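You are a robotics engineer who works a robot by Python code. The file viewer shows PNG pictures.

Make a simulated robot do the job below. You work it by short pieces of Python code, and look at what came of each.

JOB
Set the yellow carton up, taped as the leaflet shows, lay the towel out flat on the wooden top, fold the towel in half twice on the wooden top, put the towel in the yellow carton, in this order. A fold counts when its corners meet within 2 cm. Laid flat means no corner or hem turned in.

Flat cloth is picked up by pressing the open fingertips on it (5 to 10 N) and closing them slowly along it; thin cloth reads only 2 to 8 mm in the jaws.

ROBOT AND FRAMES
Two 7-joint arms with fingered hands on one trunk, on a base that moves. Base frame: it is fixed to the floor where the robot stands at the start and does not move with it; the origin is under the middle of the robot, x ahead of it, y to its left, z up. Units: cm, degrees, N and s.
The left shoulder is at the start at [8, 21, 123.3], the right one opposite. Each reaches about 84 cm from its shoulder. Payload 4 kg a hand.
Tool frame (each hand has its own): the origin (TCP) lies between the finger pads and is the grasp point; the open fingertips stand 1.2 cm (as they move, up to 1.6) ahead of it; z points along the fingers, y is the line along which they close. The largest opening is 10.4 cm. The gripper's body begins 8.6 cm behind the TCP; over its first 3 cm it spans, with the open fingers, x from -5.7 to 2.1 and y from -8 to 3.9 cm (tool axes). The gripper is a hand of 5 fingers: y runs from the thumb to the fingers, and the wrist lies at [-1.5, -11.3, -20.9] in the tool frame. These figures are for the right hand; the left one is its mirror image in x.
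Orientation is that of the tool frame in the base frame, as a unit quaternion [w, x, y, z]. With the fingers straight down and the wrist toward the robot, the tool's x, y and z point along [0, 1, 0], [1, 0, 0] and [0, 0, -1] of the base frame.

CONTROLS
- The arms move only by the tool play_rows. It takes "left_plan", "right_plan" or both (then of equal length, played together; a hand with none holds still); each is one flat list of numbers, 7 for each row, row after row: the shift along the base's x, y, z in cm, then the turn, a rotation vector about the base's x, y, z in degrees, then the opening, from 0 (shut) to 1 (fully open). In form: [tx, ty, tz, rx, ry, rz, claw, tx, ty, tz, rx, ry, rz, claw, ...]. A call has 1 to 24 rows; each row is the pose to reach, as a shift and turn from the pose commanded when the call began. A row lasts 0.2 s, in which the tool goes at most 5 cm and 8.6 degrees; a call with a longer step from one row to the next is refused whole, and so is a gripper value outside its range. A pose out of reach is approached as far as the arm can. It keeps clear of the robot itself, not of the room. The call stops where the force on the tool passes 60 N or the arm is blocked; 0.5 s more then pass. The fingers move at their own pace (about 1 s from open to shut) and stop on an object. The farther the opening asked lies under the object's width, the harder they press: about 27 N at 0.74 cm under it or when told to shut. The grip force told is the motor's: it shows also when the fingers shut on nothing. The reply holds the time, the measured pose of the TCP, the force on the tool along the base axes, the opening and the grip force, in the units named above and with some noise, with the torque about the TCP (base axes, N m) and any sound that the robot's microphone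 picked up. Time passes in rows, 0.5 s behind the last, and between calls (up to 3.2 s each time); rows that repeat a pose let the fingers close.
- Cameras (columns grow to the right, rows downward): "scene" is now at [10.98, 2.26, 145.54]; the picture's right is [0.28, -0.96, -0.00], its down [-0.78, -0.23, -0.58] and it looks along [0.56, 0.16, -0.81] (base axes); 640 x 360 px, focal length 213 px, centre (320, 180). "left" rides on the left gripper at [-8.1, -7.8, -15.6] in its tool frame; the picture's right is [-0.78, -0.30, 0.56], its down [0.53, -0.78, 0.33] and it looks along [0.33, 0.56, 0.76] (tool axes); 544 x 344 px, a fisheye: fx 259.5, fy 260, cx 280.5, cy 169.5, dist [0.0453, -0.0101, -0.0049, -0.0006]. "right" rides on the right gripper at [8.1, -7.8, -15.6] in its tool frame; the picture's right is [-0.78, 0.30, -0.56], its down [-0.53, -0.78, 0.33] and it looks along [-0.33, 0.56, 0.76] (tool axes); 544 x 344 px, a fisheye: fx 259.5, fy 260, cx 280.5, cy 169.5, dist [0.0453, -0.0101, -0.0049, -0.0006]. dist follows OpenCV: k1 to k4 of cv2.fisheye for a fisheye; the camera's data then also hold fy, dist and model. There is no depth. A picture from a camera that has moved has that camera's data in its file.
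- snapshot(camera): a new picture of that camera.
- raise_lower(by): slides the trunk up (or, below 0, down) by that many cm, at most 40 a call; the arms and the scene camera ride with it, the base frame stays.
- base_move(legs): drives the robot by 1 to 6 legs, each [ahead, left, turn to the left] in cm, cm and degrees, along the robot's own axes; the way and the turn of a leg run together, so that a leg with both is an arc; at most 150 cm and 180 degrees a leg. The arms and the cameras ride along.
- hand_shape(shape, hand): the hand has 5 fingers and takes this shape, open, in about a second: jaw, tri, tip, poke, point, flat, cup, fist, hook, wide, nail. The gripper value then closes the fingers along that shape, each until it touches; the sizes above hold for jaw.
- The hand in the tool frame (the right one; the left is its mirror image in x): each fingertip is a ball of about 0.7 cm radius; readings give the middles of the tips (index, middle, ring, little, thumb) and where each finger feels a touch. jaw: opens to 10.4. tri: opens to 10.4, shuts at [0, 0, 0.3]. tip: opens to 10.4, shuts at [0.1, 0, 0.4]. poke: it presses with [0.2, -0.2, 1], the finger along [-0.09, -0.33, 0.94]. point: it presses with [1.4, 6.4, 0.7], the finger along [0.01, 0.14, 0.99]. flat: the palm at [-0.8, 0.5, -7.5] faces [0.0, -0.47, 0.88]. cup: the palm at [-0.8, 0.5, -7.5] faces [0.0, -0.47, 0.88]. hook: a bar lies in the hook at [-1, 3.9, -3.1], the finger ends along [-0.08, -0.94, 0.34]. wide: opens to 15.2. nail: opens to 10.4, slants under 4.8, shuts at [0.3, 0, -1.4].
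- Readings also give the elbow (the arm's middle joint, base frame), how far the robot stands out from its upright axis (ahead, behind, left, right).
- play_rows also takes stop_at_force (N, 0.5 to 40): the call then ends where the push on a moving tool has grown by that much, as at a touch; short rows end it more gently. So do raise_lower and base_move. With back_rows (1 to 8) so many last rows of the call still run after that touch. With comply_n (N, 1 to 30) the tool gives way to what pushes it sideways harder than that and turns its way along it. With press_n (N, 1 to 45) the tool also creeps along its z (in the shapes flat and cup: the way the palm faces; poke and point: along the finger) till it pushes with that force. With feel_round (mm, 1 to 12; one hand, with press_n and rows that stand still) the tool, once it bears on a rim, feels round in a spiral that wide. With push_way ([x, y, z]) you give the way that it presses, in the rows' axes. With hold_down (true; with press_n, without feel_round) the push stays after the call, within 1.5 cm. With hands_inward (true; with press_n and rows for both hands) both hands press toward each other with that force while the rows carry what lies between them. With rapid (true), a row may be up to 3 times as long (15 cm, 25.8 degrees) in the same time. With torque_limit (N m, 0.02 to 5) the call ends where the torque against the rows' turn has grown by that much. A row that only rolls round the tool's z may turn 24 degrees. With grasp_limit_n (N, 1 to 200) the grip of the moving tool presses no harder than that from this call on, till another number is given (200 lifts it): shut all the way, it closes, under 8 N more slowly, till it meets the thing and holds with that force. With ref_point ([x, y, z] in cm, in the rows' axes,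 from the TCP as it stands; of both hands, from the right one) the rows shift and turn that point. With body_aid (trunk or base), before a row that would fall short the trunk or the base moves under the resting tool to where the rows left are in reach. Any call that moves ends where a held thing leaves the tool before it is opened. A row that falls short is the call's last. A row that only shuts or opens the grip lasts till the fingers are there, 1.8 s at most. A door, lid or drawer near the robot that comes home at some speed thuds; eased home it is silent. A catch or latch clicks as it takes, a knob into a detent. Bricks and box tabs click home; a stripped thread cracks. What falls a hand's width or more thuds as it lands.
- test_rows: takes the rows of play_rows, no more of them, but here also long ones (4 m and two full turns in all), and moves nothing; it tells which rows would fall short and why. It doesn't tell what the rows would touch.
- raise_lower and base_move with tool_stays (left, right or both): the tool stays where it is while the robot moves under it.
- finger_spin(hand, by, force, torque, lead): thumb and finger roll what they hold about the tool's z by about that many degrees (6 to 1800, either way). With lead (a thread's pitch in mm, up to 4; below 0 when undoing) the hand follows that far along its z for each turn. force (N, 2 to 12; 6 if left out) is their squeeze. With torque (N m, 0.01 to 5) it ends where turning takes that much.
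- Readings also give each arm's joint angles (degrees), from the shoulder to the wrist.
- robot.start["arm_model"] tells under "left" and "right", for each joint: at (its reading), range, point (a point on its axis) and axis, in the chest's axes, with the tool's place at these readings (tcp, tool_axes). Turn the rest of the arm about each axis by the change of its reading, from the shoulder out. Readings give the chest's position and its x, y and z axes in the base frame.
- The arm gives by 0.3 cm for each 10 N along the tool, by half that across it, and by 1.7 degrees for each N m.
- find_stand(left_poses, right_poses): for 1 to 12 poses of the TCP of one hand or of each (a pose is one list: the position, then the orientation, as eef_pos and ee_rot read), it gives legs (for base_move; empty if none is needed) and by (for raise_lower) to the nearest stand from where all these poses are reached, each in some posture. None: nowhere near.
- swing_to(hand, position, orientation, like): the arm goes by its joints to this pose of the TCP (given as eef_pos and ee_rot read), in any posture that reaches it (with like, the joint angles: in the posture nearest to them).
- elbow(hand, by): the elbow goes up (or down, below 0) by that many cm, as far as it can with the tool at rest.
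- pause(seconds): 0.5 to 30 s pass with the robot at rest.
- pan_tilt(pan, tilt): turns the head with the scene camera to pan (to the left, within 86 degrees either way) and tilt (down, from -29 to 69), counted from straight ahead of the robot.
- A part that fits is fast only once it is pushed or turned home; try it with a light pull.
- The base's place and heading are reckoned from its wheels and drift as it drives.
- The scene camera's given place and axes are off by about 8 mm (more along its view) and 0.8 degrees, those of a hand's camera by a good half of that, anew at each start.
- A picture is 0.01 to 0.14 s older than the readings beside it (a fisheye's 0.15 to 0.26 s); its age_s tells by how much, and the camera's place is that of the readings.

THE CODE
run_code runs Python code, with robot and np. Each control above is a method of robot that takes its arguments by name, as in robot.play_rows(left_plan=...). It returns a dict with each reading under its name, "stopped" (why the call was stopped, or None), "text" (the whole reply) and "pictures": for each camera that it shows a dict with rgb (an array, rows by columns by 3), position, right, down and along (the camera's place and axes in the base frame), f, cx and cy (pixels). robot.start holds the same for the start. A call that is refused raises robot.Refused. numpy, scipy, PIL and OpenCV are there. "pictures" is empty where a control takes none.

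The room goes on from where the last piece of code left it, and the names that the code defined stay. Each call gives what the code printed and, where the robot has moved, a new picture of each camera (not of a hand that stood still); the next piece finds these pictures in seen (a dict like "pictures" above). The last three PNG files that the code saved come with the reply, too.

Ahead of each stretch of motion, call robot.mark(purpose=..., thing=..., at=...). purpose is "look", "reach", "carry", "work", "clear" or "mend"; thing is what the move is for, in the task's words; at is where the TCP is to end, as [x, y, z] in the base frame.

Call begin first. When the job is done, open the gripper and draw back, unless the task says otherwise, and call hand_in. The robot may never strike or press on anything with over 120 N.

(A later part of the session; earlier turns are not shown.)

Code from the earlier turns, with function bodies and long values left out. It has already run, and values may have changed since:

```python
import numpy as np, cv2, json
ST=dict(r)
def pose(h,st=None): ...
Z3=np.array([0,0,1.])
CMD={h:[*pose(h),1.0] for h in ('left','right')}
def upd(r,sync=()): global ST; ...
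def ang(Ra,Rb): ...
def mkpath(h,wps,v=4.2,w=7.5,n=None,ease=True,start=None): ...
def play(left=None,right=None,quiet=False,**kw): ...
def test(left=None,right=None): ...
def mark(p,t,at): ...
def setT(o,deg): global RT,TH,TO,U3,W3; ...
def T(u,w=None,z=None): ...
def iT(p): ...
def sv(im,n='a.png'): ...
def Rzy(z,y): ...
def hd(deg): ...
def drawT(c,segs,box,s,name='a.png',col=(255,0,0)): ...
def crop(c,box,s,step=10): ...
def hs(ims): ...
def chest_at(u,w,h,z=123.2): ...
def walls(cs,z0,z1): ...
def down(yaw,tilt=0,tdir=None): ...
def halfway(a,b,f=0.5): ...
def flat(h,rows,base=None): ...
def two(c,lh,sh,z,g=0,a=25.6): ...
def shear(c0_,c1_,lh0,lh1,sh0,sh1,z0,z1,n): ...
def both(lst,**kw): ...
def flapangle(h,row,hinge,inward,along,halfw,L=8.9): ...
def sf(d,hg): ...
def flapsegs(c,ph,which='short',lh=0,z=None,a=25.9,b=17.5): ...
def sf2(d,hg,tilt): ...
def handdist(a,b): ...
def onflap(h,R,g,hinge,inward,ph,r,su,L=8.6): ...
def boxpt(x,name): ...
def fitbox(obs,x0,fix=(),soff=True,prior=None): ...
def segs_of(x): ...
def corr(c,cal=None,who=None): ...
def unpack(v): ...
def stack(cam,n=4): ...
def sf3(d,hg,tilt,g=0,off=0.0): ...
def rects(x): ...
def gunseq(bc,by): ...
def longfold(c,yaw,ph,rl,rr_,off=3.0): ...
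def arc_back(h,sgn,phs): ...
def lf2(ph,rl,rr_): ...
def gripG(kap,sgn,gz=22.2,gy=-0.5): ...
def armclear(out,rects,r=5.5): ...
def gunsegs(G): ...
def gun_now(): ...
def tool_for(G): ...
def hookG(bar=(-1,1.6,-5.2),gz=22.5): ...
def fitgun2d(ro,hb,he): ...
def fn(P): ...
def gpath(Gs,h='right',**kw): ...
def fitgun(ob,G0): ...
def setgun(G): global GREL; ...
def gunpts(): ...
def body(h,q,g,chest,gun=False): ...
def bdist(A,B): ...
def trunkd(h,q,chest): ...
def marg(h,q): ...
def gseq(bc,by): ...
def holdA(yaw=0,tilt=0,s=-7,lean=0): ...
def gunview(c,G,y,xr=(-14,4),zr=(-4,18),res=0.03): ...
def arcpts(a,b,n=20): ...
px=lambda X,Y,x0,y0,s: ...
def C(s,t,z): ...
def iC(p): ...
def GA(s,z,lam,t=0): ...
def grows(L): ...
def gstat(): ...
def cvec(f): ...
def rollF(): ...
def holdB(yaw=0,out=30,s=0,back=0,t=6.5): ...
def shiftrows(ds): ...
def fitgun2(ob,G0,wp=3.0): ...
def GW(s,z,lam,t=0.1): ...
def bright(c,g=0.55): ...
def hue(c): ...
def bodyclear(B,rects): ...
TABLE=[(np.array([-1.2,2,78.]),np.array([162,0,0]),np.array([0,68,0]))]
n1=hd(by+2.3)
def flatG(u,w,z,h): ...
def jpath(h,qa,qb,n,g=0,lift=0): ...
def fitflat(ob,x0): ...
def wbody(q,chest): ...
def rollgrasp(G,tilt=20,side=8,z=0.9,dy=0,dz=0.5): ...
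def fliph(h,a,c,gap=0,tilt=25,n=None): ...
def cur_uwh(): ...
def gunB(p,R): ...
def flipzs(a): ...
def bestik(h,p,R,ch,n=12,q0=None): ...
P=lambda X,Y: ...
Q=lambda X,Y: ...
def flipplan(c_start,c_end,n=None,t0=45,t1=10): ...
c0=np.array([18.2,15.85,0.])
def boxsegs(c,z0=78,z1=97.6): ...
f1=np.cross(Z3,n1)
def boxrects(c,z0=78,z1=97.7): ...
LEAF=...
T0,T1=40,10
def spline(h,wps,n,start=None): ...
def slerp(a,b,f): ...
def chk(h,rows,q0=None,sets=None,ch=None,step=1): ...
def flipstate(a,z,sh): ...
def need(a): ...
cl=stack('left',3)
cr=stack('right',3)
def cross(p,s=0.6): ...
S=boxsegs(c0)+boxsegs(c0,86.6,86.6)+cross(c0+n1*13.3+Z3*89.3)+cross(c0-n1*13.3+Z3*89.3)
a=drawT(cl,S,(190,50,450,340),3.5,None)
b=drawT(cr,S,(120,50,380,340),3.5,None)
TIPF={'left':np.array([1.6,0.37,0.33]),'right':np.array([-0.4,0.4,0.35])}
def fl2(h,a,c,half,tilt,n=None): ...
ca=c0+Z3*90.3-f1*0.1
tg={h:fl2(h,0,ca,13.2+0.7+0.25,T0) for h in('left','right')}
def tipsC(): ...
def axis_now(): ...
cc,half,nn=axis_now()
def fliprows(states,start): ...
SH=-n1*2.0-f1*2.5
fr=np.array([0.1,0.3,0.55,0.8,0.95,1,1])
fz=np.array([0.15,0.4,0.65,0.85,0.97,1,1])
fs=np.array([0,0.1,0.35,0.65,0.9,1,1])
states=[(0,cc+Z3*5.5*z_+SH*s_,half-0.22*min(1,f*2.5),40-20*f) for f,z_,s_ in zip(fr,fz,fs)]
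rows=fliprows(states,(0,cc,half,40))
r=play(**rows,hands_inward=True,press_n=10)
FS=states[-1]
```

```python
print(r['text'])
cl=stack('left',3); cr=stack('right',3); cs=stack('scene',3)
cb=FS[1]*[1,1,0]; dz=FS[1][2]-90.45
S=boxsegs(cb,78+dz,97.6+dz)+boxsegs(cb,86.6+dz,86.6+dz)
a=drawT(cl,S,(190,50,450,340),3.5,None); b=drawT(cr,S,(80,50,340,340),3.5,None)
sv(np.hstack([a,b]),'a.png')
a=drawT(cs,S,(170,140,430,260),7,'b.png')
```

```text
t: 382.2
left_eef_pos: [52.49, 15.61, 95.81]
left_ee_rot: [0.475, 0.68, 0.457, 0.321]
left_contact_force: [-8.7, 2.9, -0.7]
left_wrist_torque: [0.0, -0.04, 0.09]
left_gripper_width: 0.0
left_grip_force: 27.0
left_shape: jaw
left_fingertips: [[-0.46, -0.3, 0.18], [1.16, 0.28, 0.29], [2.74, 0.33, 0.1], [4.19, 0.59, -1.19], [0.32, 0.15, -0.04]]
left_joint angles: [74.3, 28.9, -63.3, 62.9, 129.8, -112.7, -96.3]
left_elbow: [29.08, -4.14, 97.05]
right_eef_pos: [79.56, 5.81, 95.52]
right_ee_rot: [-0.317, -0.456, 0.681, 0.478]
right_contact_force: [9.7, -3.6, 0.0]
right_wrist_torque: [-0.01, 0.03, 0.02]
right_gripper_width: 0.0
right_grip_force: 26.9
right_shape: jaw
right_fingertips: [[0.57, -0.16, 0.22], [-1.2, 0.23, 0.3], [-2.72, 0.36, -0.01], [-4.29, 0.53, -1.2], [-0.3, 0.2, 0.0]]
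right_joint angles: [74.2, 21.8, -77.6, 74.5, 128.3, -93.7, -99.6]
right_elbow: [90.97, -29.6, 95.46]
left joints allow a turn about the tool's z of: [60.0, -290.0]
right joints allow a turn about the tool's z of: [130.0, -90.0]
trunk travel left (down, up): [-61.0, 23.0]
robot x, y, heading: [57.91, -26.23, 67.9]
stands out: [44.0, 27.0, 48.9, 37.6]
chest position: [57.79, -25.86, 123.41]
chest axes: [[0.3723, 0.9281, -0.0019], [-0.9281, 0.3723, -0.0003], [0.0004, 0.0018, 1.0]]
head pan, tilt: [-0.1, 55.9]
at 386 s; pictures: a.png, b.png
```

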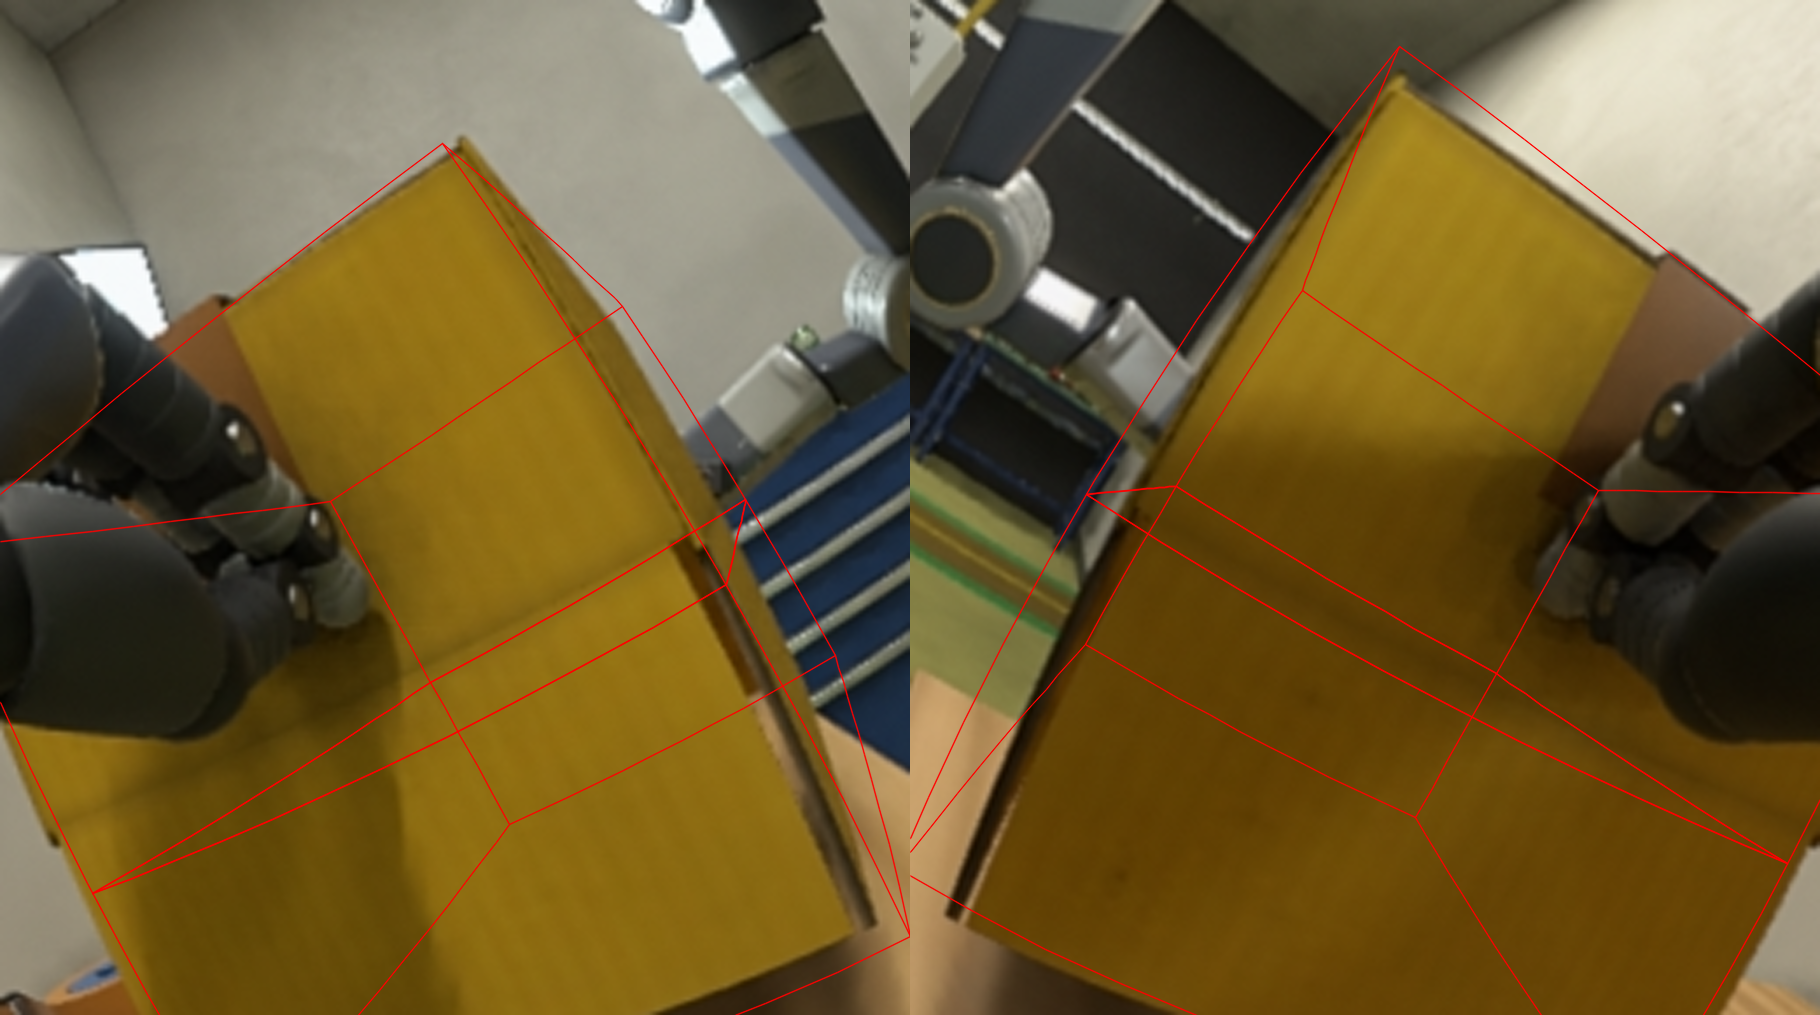

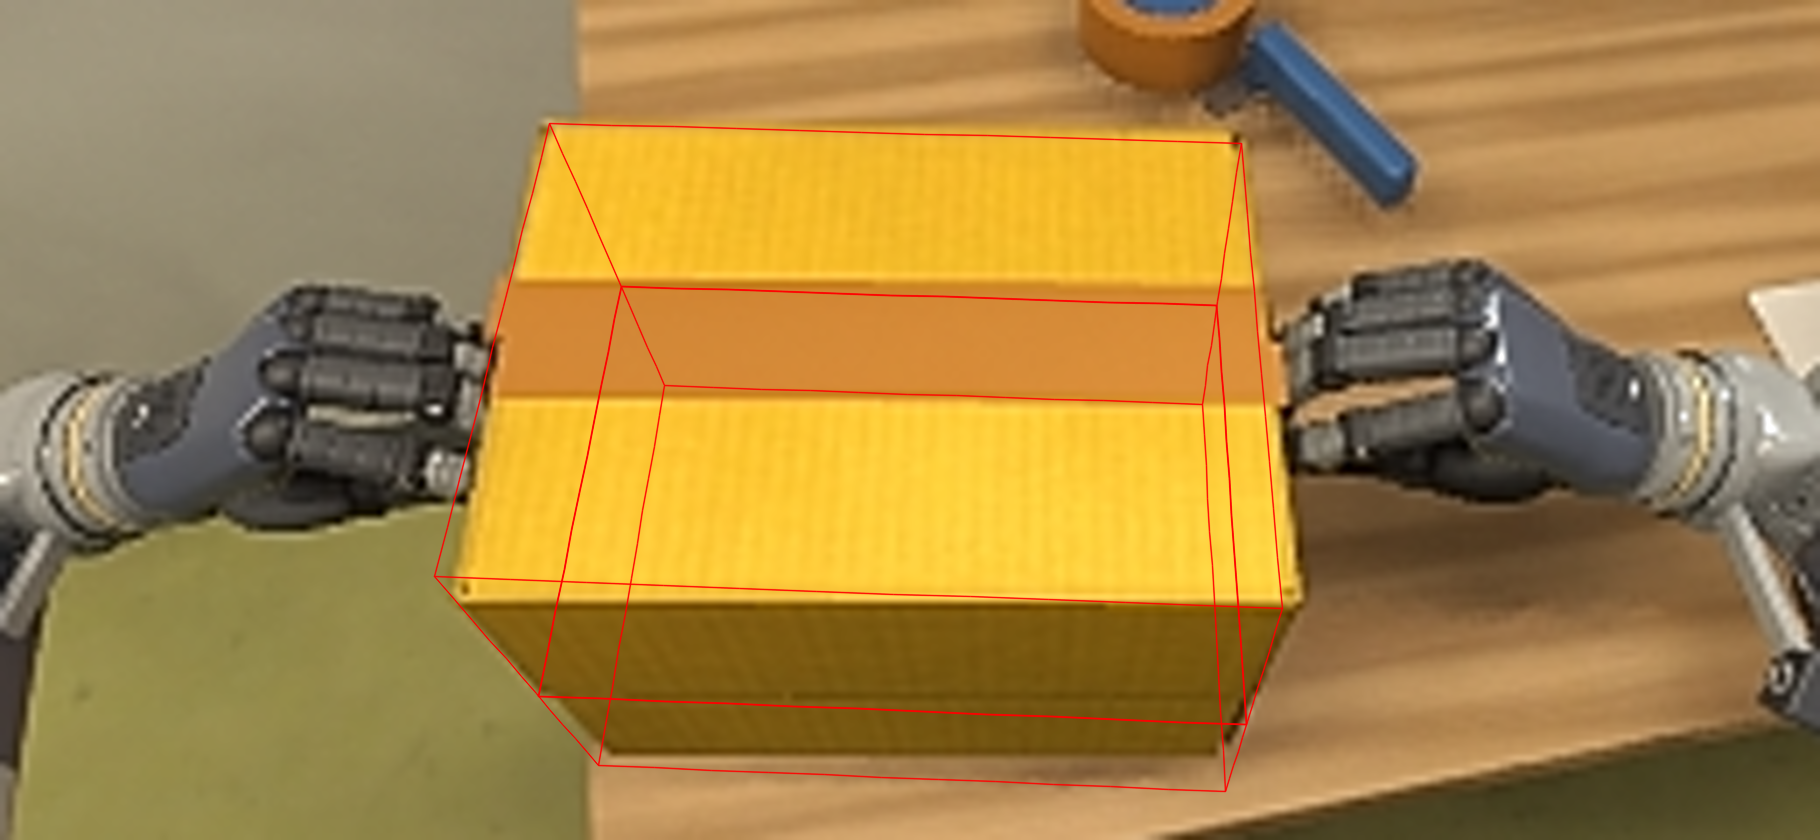

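```python
cc,half,nn=axis_now()
def ease(n,a=0.5,b=0.5):
    w=np.ones(n); w[0]=a; w[-1]=b; return np.cumsum(w)/w.sum()
A=ease(16,0.5,0.7)*120
states=[(a,cc+Z3*1.0*min(1,a/30)+f1*1.5*a/120,half,20-4*a/120) for a in A]
rows=fliprows(states,(0,cc,half,20))
o=chk('right',rows['right'],sets={'leaf':LEAF},step=2); o=chk('left',rows['left'],sets={},step=2)
t=test(**rows)
if 'every row is in reach' in t['text']:
    mark('work','yellow carton',rows['right'][-1][0])
    r=play(**rows,hands_inward=True,press_n=10)
    FS=states[-1]; tipsC(); print(axis_now(),FS, iT(r['right_elbow']))
```

```text
right ep 0.0 marg [22, 24, 25, 21, 21, 24, 24, 23] q [ 72.   1. -51.  94.  83. -92.  28.]
    leaf [4.2, 4.8, 5.6, 6.4, 7.3, 8.1, 8.8, 9.2]
left ep 0.0 marg [4, 8, 12, 16, 19, 21, 21, 21] q [ 86.  26. -66.  81. 105. -93.  25.]
    box [1.7, 1.7, 1.7, 1.7, 1.7, 1.7, 1.7, 1.7]
    leaf [58.9, 58.8, 58.8, 58.8, 58.7, 58.6, 58.5, 58.4]
    tab [15.9, 16.9, 17.3, 16.6, 16.0, 15.5, 14.4, 13.3]
every row is in reach
left fingertips at the last pose, as now bent (base frame): [[54.4, 18.7, 99.1], [54.5, 18.3, 97.4], [54.0, 17.7, 96.0], [52.9, 18.0, 94.4], [54.4, 18.8, 98.1]]
right fingertips at the last pose, as now bent (base frame): [[79.7, 7.9, 97.9], [79.3, 7.4, 96.2], [79.3, 6.7, 94.8], [80.2, 5.9, 93.2], [79.8, 7.7, 97.0]]
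  > left joints allow a turn about the tool's z of: [90.0, -110.0]
  > right joints allow a turn about the tool's z of: [140.0, -120.0]
left p [53.78 18.86 98.47] err [0. 0. 0.] rerr 0.0 F [-8.7, 3.4, -0.6] w 0.0 gf 27.4 q [89.6, 31.4, -75.0, 82.2, 109.6, -88.4, 29.4]
right p [80.32  7.62 97.18] err [0. 0. 0.] rerr 0.0 F [8.3, -4.4, -0.6] w 0.0 gf 27.2 q [96.7, 28.8, -101.5, 95.2, 107.0, -65.2, 31.7]
left [[-16.24, -0.77, 99.04], [-15.99, -1.12, 97.37], [-16.16, -1.82, 95.95], [-17.33, -2.03, 94.4], [-16.34, -0.73, 98.12]]
right [[12.31, -0.88, 97.78], [12.12, -1.4, 96.05], [12.4, -2.02, 94.64], [13.5, -2.37, 93.04], [12.43, -0.96, 96.82]]
(array([16.07, 15.2 , 96.82]), np.float64(13.982513789299528), array([ 0.98, -0.2 , -0.01])) (np.float64(120.0), array([16.08, 15.22, 96.91]), np.float64(13.935125015890433), np.float64(16.0)) [ 49.3  -28.28  97.28]
at 391 s; pictures: scene, right, left
```

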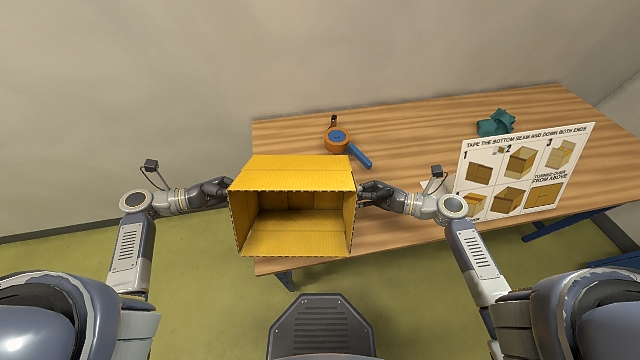

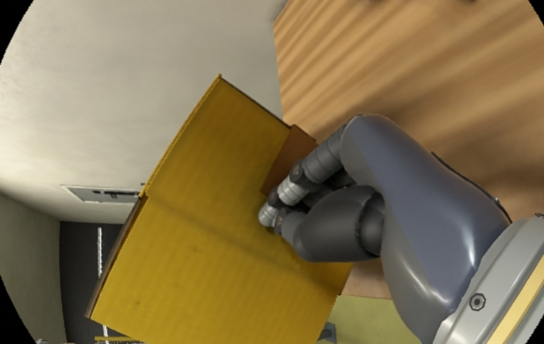

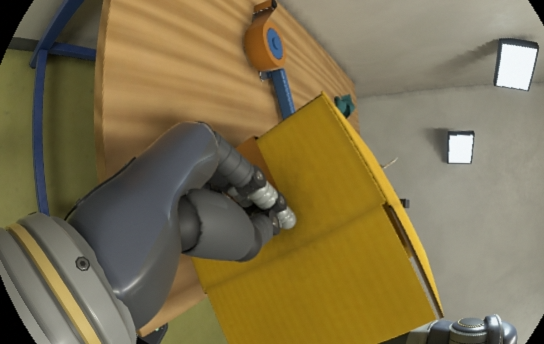

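```python
cc,half,nn=axis_now()
ce=np.array([17.3,16.3,86.6])
F=ease(11,0.6,0.4)
states=[(120+62*min(1,f*1.12),cc+(ce-cc)*[f,f,f**1.3],half,16-4*f) for f in F]
print([round(s[1][2]-78-need(min(s[0],180))+1.2,1) for s in states])
rows=fliprows(states,(120,cc,half,16))
o=chk('right',rows['right'],sets={'leaf':LEAF,'tab':TABLE},step=2); o=chk('left',rows['left'],sets={'tab':TABLE},step=2)
t=test(**rows)
if 'every row is in reach' in t['text']:
    mark('carry','yellow carton',rows['right'][-1][0]-Z3*1.3)
    r=play(**rows,hands_inward=True,press_n=10)
    FS=states[-1]; tipsC(); print(axis_now(),FS, iT(r['right_elbow']))
    cl=stack('left',2); cr=stack('right',2); cs=stack('scene',2)
    cb=FS[1]*[1,1,0]; zb=FS[1][2]-7.1
    S=boxsegs(cb,zb,zb+19.6)+boxsegs(cb,78,78)
    a=drawT(cl,S,(190,50,450,340),3.5,None); b=drawT(cr,S,(80,50,340,340),3.5,None)
    sv(np.hstack([a,b]),'a.png')
```

```text
[np.float64(7.3), np.float64(6.5), np.float64(5.8), np.float64(5.1), np.float64(4.5), np.float64(4.0), np.float64(3.6), np.float64(3.4), np.float64(3.2), np.float64(1.9), np.float64(1.4)]
right ep 0.0 marg [12, 16, 20, 26, 32, 34] q [ 73.  39. -96.  75. 108. -73.  83.]
    leaf [9.2, 8.5, 7.4, 6.0, 4.3, 3.7]
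    tab [11.1, 9.4, 7.6, 5.9, 4.4, 2.6]
left ep 0.0 marg [19, 21, 24, 25, 24, 24] q [ 70.  41. -80.  60. 106. -91.  74.]
    tab [12.5, 10.7, 8.9, 7.0, 5.0, 3.2]
every row is in reach
left fingertips at the last pose, as now bent (base frame): [[56.5, 21.0, 87.3], [56.1, 19.5, 86.8], [55.3, 18.1, 86.8], [53.6, 17.1, 86.3], [56.1, 20.3, 86.8]]
right fingertips at the last pose, as now bent (base frame): [[81.4, 9.6, 87.1], [80.5, 8.0, 86.7], [80.2, 6.5, 86.6], [80.7, 4.5, 86.3], [81.2, 8.7, 86.7]]
  > left joints allow a turn about the tool's z of: [130.0, -50.0]
  > right joints allow a turn about the tool's z of: [70.0, -150.0]
left p [55.74 20.84 86.97] err [0. 0. 0.] rerr 0.0 F [-10.1, 4.5, -0.4] w 0.0 gf 27.1 q [70.8, 40.4, -79.6, 61.0, 104.8, -91.5, 74.4]
right p [81.89  8.74 86.86] err [0. 0. 0.] rerr 0.0 F [9.4, -4.0, 0.1] w 0.0 gf 26.5 q [73.8, 39.1, -97.4, 76.1, 108.1, -72.1, 83.2]
left [[-15.17, 2.34, 87.28], [-14.88, 0.8, 86.65], [-15.12, -0.88, 86.77], [-16.32, -2.35, 86.3], [-15.37, 1.53, 86.79]]
right [[13.23, 1.2, 87.03], [13.15, -0.54, 86.69], [13.43, -2.07, 86.6], [14.55, -3.67, 86.25], [13.45, 0.35, 86.62]]
(array([17.38, 16.29, 86.64]), np.float64(13.981878206485161), array([ 0.98, -0.22, -0.01])) (182, array([17.3, 16.3, 86.6]), np.float64(13.982513789299528), np.float64(12.0)) [ 55.44 -22.26 100.32]
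at 396 s; pictures: scene, right, left, a.png
```

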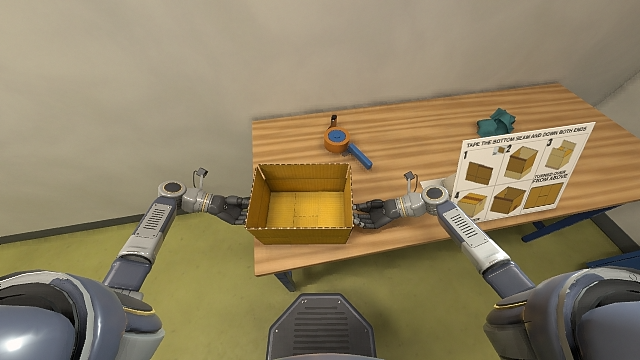

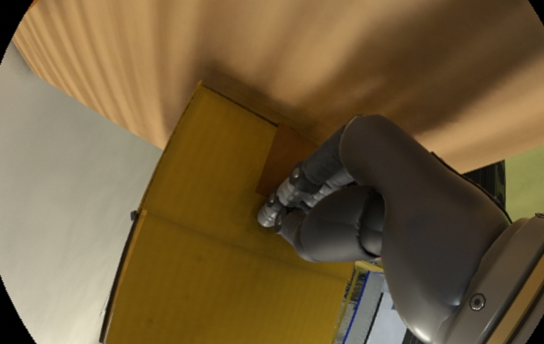

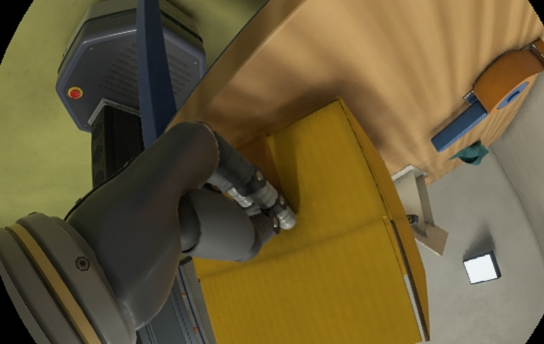

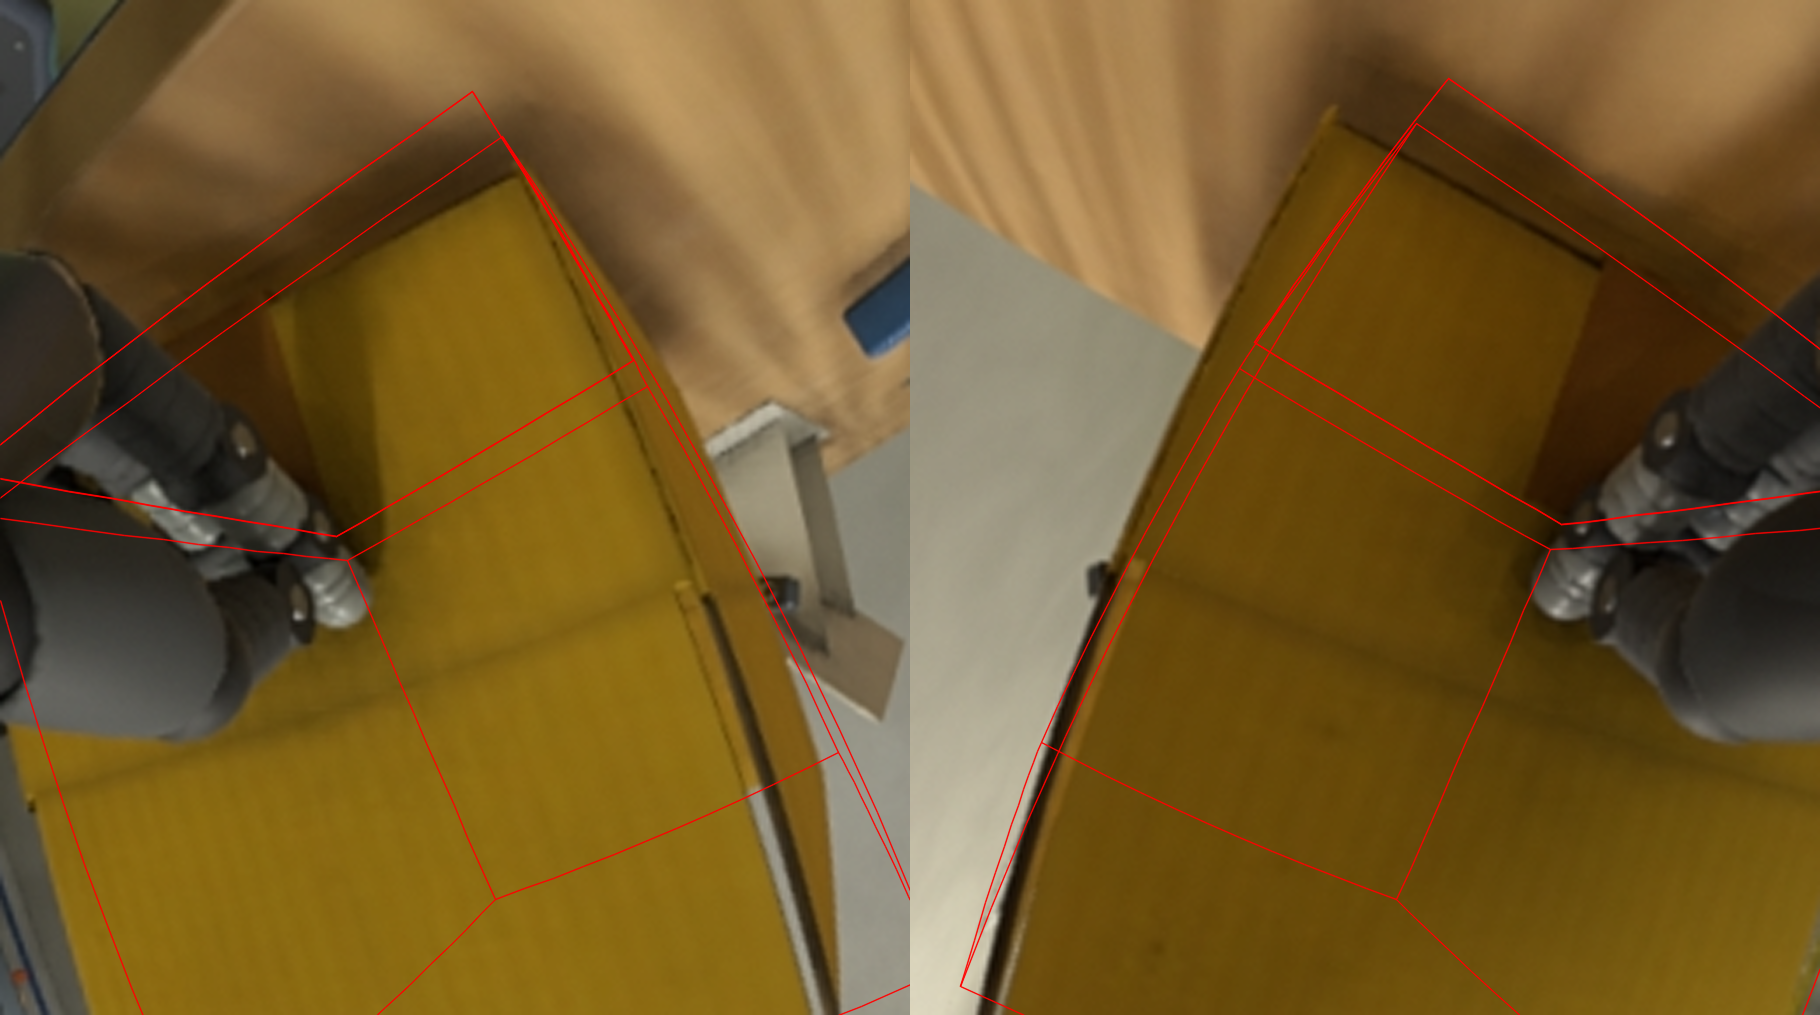

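```python
cc,half,nn=axis_now()
states=[(182+4.5*f,cc+Z3*(85.15-cc[2])*g,half,12) for f,g in ((0.4,0.2),(0.8,0.55),(1,0.85),(1,1),(1,1))]
rows=fliprows(states,(182,cc,half,12))
mark('carry','yellow carton',rows['right'][-1][0])
r=play(**rows,hands_inward=True,press_n=8)
FS=states[-1]; print(axis_now())
cl=stack('left',2); cr=stack('right',2); cs=stack('scene',2)
cb=FS[1]*[1,1,0]
S=boxsegs(cb,78,97.6)
a=drawT(cl,S,(190,50,450,340),3.5,None); b=drawT(cr,S,(80,50,340,340),3.5,None)
sv(np.hstack([a,b]),'a.png')
```

```text
> left joints allow a turn about the tool's z of: [130.0, -40.0]
  > right joints allow a turn about the tool's z of: [60.0, -150.0]
left p [55.78 20.72 85.48] err [0. 0. 0.] rerr 0.0 F [-7.9, 3.1, 3.8] w 0.0 gf 27.1 q [68.3, 40.5, -79.4, 57.1, 105.1, -92.2, 75.9]
right p [81.79  8.82 85.32] err [0. 0. 0.] rerr 0.0 F [8.0, -4.3, 0.1] w 0.0 gf 26.8 q [70.9, 39.0, -96.5, 71.9, 109.2, -73.7, 84.5]
(array([17.35, 16.25, 85.21]), np.float64(13.875117102147597), array([ 0.98, -0.21, -0.01]))
at 398 s; pictures: scene, right, left, a.png
```

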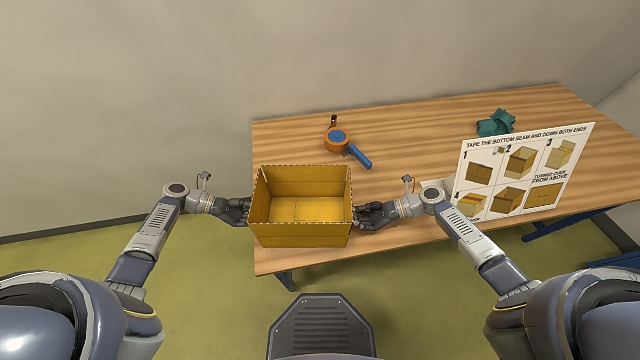

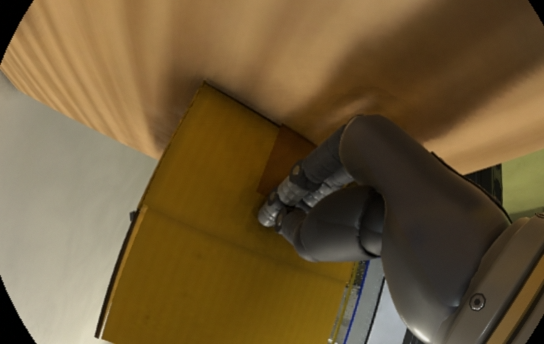

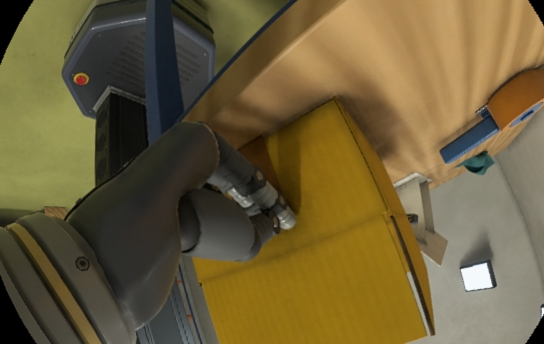

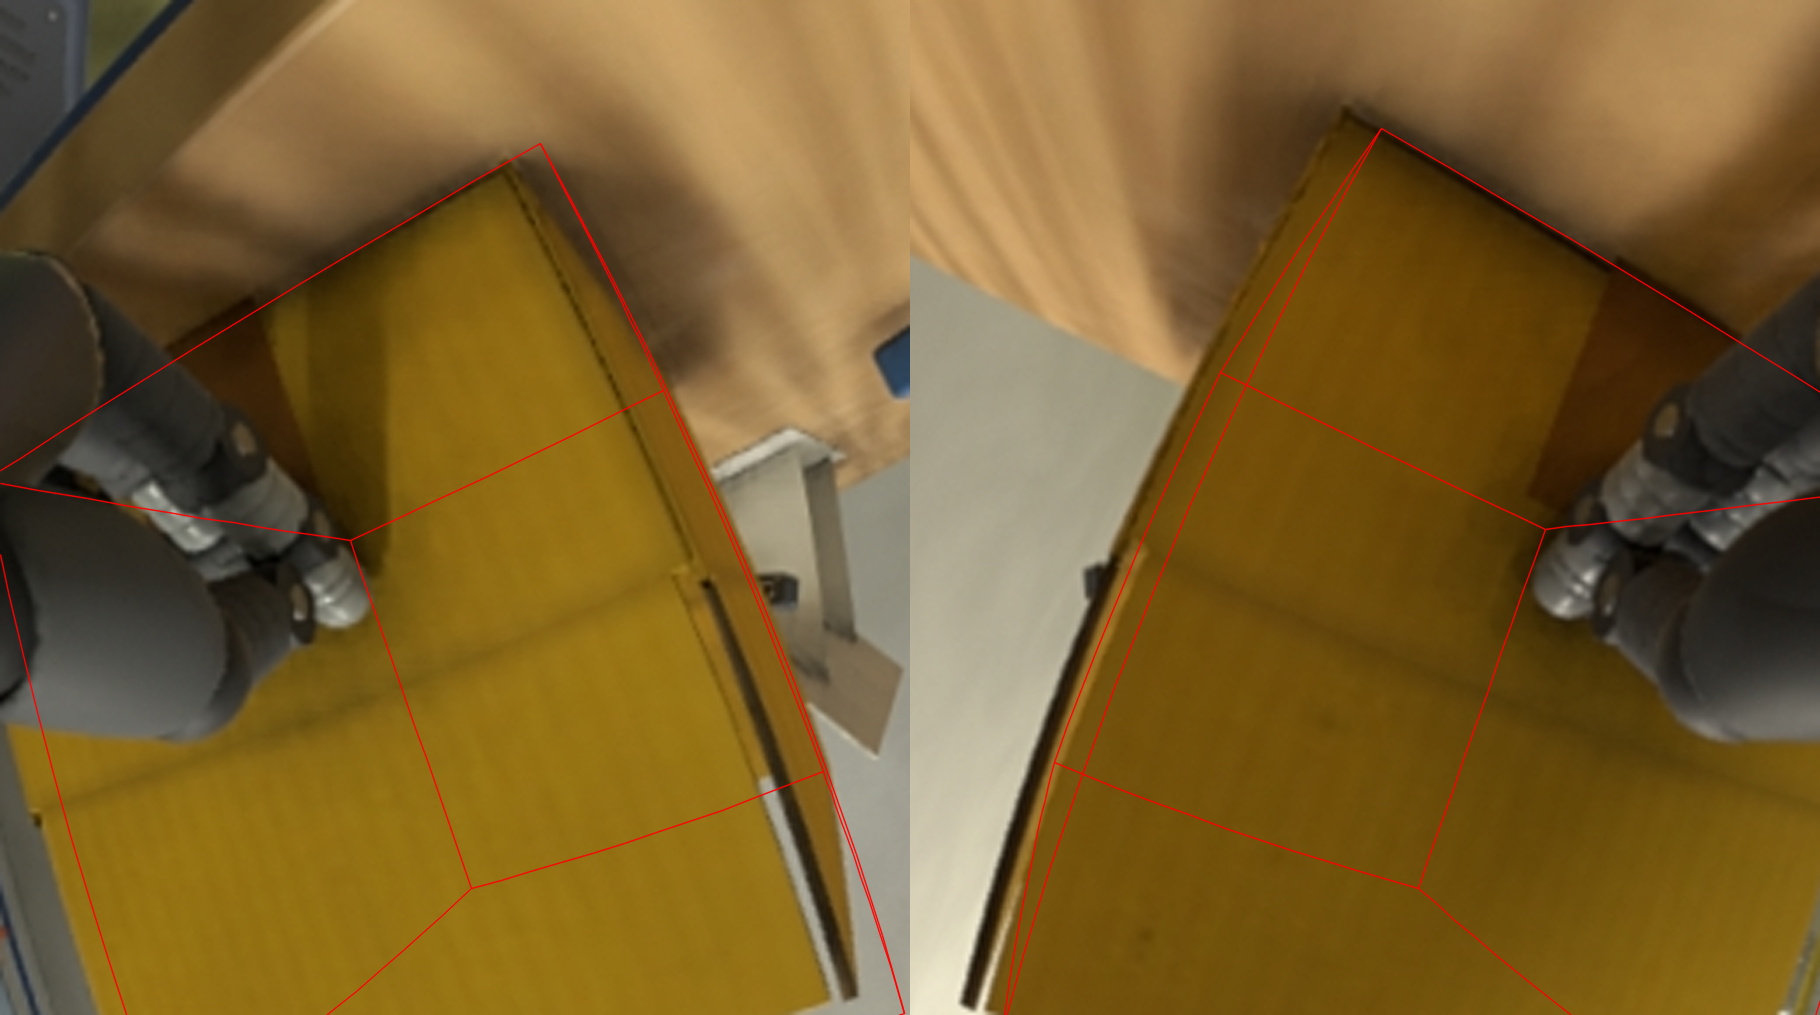

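```python
c0=np.array([17.35,16.25,0]); BOX=boxrects(c0)
cu=cur_uwh(); ah=hd(90+cu[2]); rt=hd(cu[2]); b0=np.array([cu[0],cu[1],0])
RDY={h:(T(b0+ah*35+rt*24*sg+Z3*113),down(90+cu[2]+10*sg,30,270+cu[2])) for h,sg in(('left',-1),('right',1))}
rows={}
for h,sg in(('left',-1),('right',1)):
    p,R,_=CMD[h]; pe,Re=RDY[h]; print(h,ang(R,Re))
    w1=p+RT.apply(n1*sg*1.5)+Z3*0.6
    w2=p+RT.apply(n1*sg*3.5-f1*3)+Z3*7
    w3=p+RT.apply(n1*sg*7-f1*6)+Z3*18
    rows[h]=[(p+RT.apply(n1*sg*0.8)+Z3*0.1,R,0)]+spline(h,[(w2,slerp(R,Re,0.22),0),(w3,slerp(R,Re,0.62),0.2),(pe,Re,0.8)],19,start=(p+RT.apply(n1*sg*0.8)+Z3*0.1,R,0))
    chk(h,rows[h],step=1)
t=test(**rows)
```

```text
left 157.2816055826513
left max step 2.1 8.9
left ep 1.5 marg [22, 23, 23, 24, 25, 24, 22, 20, 18, 17, 15, 13, 11, 10, 8, 5, 1, 0, 0, 0] q [ 86.  43. -43. 147.  66. -92.  10.]
    box [0.6, 1.0, 1.7, 2.4, 3.1, 3.8, 4.4, 5.0, 5.7, 6.5, 7.4, 8.3, 9.1, 9.9, 10.6, 11.3, 11.9, 12.9, 13.8, 14.3]
    leaf [57.6, 58.1, 59.0, 59.8, 60.7, 61.5, 62.3, 63.1, 63.8, 64.3, 64.8, 65.0, 65.1, 64.6, 64.1, 63.7, 63.4, 62.9, 62.6, 62.4]
    tab [2.1, 3.5, 5.8, 8.1, 10.4, 12.7, 14.6, 16.3, 17.9, 19.5, 21.2, 22.9, 24.6, 26.3, 28.0, 29.0, 29.9, 29.1, 27.8, 27.2]
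right 157.09843612000344
right max step 2.1 8.9
right ep 1.4 marg [36, 34, 31, 30, 28, 28, 28, 28, 26, 21, 17, 12, 8, 5, 2, 0, 0, 0, 0, 0] q [ 79.  37. -34. 147.  65. -98.   6.]
    box [0.6, 1.1, 1.8, 2.6, 3.2, 3.7, 4.1, 4.4, 4.9, 5.7, 6.7, 8.0, 9.4, 11.0, 12.6, 14.5, 16.7, 18.9, 20.8, 21.6]
    leaf [2.6, 3.0, 4.3, 6.1, 8.3, 10.8, 13.5, 15.3, 16.3, 16.8, 17.3, 17.8, 18.4, 18.5, 18.5, 18.4, 17.7, 17.3, 17.6, 17.9]
    tab [1.2, 2.6, 5.1, 7.3, 9.3, 11.3, 13.4, 15.6, 17.3, 18.8, 20.4, 22.0, 23.7, 25.5, 27.5, 28.9, 30.1, 31.1, 27.7, 25.9]
left hand would fall short: row 17, 18, 19, 20 (row 17: the arm would meet the robot's body; short by 0.7 cm and 4.0 degrees; the last pose is in reach with the trunk moved by -15.0 cm; with body_aid the robot looks for a place from which the rows are in reach)
right hand would fall short: row 15, 16, 17, 18, 19, 20 (row 15: the arm would meet the robot's body; short by 0.7 cm and 4.0 degrees; the last pose is in reach with the trunk moved by -15.0 cm; with body_aid the robot looks for a place from which the rows are in reach)
left fingertips at the last pose, as now bent (base frame): [[49.4, 14.8, 112.5], [48.4, 16.1, 112.8], [47.0, 16.8, 113.2], [45.6, 17.2, 114.6], [49.0, 15.5, 113.0]]
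right fingertips at the last pose, as now bent (base frame): [[92.4, -2.5, 112.7], [94.2, -2.6, 113.1], [95.6, -3.0, 113.5], [97.0, -3.8, 114.8], [93.2, -2.5, 113.2]]
at 398 s; pictures: scene
```

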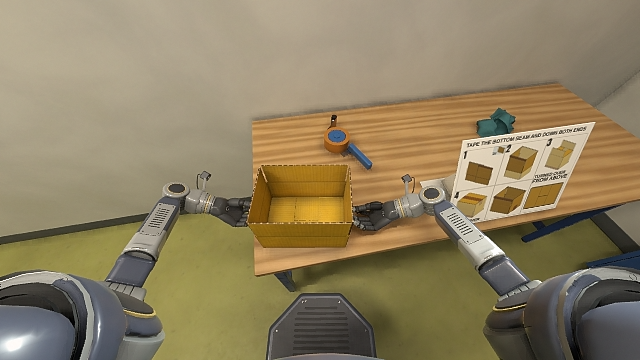

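```python
def mkready(cu,ahead=50,lat=28,z=114,yaw=35,tilt=30):
    ah=hd(90+cu[2]); rt=hd(cu[2]); b0=np.array([cu[0],cu[1],0])
    return {h:(T(b0+ah*ahead+rt*lat*sg+Z3*z),down(90+cu[2]+yaw*sg,tilt,270+cu[2]+yaw*sg)) for h,sg in(('left',-1),('right',1))}
RDY=mkready(cu)
rows={}; qe={}
for h,sg in(('left',-1),('right',1)):
    p,R,_=CMD[h]; pe,Re=RDY[h]; print(h,ang(R,Re),iT(pe))
    w1=p+RT.apply(n1*sg*0.8)+Z3*0.1
    w2=p+RT.apply(n1*sg*3.0-f1*0.5)+Z3*7
    w3=p+RT.apply(n1*sg*7+f1*2)+Z3*18
    rows[h]=[(w1,R,0)]+spline(h,[(w2,slerp(R,Re,0.25),0),(w3,slerp(R,Re,0.62),0.2),(pe,Re,0.8)],20,start=(w1,R,0))
    qe[h]=chk(h,rows[h],step=1)[-1][0]
t=test(**rows)
for a in arcpts(cu,(130,-26,0),14):
    ch=chest_at(*a,z=123.4); print(a.round(0),[float(bodyclear(body(h,qe[h],0.8,ch),LEAF+BOX)) for h in qe],np.hypot(a[0]-2,a[1]-7).round(0))
```

```text
left 163.85459567009613 [ -2.88  29.78 114.  ]
left max step 1.8 8.7
left ep 0.0 marg [22, 23, 24, 25, 26, 27, 28, 29, 29, 28, 28, 27, 27, 27, 27, 27, 28, 28, 29, 30, 31] q [ 76.  58. -53. 106.  88. -67. -22.]
    box [0.6, 0.8, 1.3, 1.7, 2.2, 2.7, 3.3, 3.9, 4.5, 5.1, 6.0, 7.1, 8.3, 9.6, 10.9, 12.3, 13.7, 14.7, 15.8, 16.7, 17.2]
    leaf [57.6, 57.9, 58.4, 58.8, 59.3, 59.8, 60.4, 60.9, 61.5, 62.1, 62.6, 63.0, 63.4, 63.5, 63.6, 63.6, 63.6, 63.5, 63.3, 63.2, 63.1]
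    tab [2.1, 3.2, 4.9, 6.5, 8.2, 10.1, 12.0, 13.9, 15.8, 17.4, 19.1, 20.8, 22.6, 24.4, 26.3, 28.3, 29.7, 30.7, 31.6, 32.4, 32.8]
right 163.73609127475558 [ 51.85  17.94 114.  ]
right max step 2.6 8.7
right ep 0.0 marg [36, 35, 34, 33, 33, 33, 33, 33, 33, 33, 33, 33, 32, 31, 30, 29, 28, 27, 27, 27, 28] q [ 79.  61. -56. 105.  91. -65. -23.]
    box [0.6, 0.9, 1.4, 1.9, 2.3, 2.8, 3.1, 3.5, 3.9, 4.3, 5.2, 6.5, 8.2, 10.1, 12.1, 14.4, 16.7, 19.1, 21.6, 23.6, 24.6]
    leaf [2.6, 2.8, 3.3, 4.1, 5.1, 6.4, 7.8, 9.3, 10.9, 12.6, 12.8, 12.7, 12.7, 12.2, 12.2, 12.6, 12.6, 12.4, 12.4, 10.7, 9.9]
    tab [1.2, 2.3, 4.0, 5.7, 7.4, 9.1, 11.0, 12.9, 15.0, 16.9, 18.6, 20.4, 22.2, 24.1, 26.0, 28.1, 29.4, 30.4, 31.4, 32.1, 32.4]
every row is in reach
left fingertips at the last pose, as now bent (base frame): [[51.2, 30.1, 113.5], [50.8, 31.7, 113.8], [49.8, 33.0, 113.9], [48.7, 34.1, 115.2], [51.0, 30.9, 114.0]]
right fingertips at the last pose, as now bent (base frame): [[101.7, 9.6, 113.8], [103.4, 10.3, 114.0], [104.9, 10.6, 114.3], [106.5, 10.5, 115.4], [102.4, 10.0, 114.2]]
[ 14. -25. -12.] [16.9, 9.9] 34.0
[ 23. -26. -11.] [13.2, 6.2] 39.0
[ 32. -27. -10.] [12.8, 6.3] 45.0
[ 41. -27.  -9.] [12.8, 6.3] 52.0
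[ 50. -28.  -8.] [12.8, 6.2] 59.0
[ 59. -28.  -8.] [12.6, 6.1] 67.0
[ 67. -29.  -7.] [11.7, 5.9] 74.0
[ 76. -29.  -6.] [11.9, 9.1] 82.0
[ 85. -29.  -5.] [6.2, 15.3] 91.0
[ 94. -28.  -4.] [5.6, 21.8] 99.0
[103. -28.  -3.] [5.6, 29.1] 107.0
[112. -27.  -2.] [5.6, 36.8] 115.0
[121. -27.  -1.] [5.7, 44.6] 124.0
[130. -26.   0.] [5.8, 52.6] 132.0
at 398 s; pictures: scene
```

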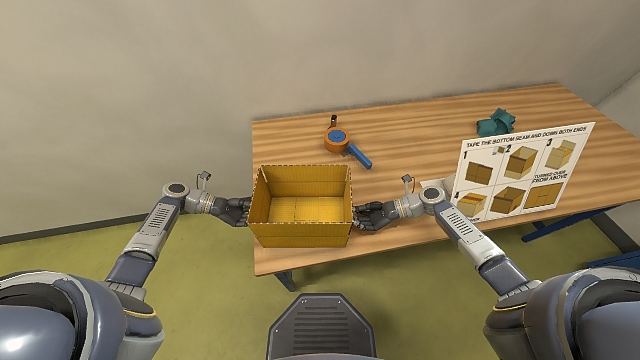

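```python
RDY=mkready(cu,z=115.5)
for h,sg in(('left',-1),('right',1)):
    p,R,_=CMD[h]; pe,Re=RDY[h]
    w1=p+RT.apply(n1*sg*0.8)+Z3*0.1
    w2=p+RT.apply(n1*sg*3.2-f1*0.5)+Z3*7
    w3=p+RT.apply(n1*sg*7+f1*2)+Z3*18
    rows[h]=[(w1,R,0)]+spline(h,[(w2,slerp(R,Re,0.25),0),(w3,slerp(R,Re,0.62),0.2),(pe,Re,0.8)],22,start=(w1,R,0))
mark('clear','yellow carton',RDY['right'][0])
r=play(**rows)
cs=stack('scene',3); sv(crop(cs,(225,140,385,290),7),'a.png')
mark('look','towel',RDY['right'][0])
r=robot.pan_tilt(pan=-62,tilt=50); upd(r)
cs2=stack('scene',3); sv(cv2.resize(cs2['rgb'],None,fx=2.5,fy=2.5,interpolation=cv2.INTER_CUBIC),'b.png')
for h in('left','right'): print(bodyclear(body(h,np.array(ST[h+'_joint angles']),0.8,None),LEAF),iT(ST[h+'_elbow']))
```

```text
left max step 1.7 7.9
right max step 2.5 7.9
  > left joints allow a turn about the tool's z of: [140.0, -150.0]
  > right joints allow a turn about the tool's z of: [140.0, -130.0]
left p [ 51.05  30.64 115.27] err [ 0.27  0.01 -0.23] rerr 0.7 F [0.4, 0.3, 0.2] w 8.33 gf 0.0 q [76.6, 61.0, -53.1, 106.6, 89.2, -66.6, -20.0]
right p [102.44   9.47 115.69] err [-0.22 -0.09  0.19] rerr 0.3 F [0.5, 0.3, 0.8] w 8.31 gf 0.0 q [82.0, 67.9, -60.1, 106.1, 96.5, -60.0, -20.7]
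63.2 [-29.15  -3.29 107.94]
11.4 [ 63.35 -24.87 111.28]
at 405 s; pictures: scene, right, left, a.png, b.png
```

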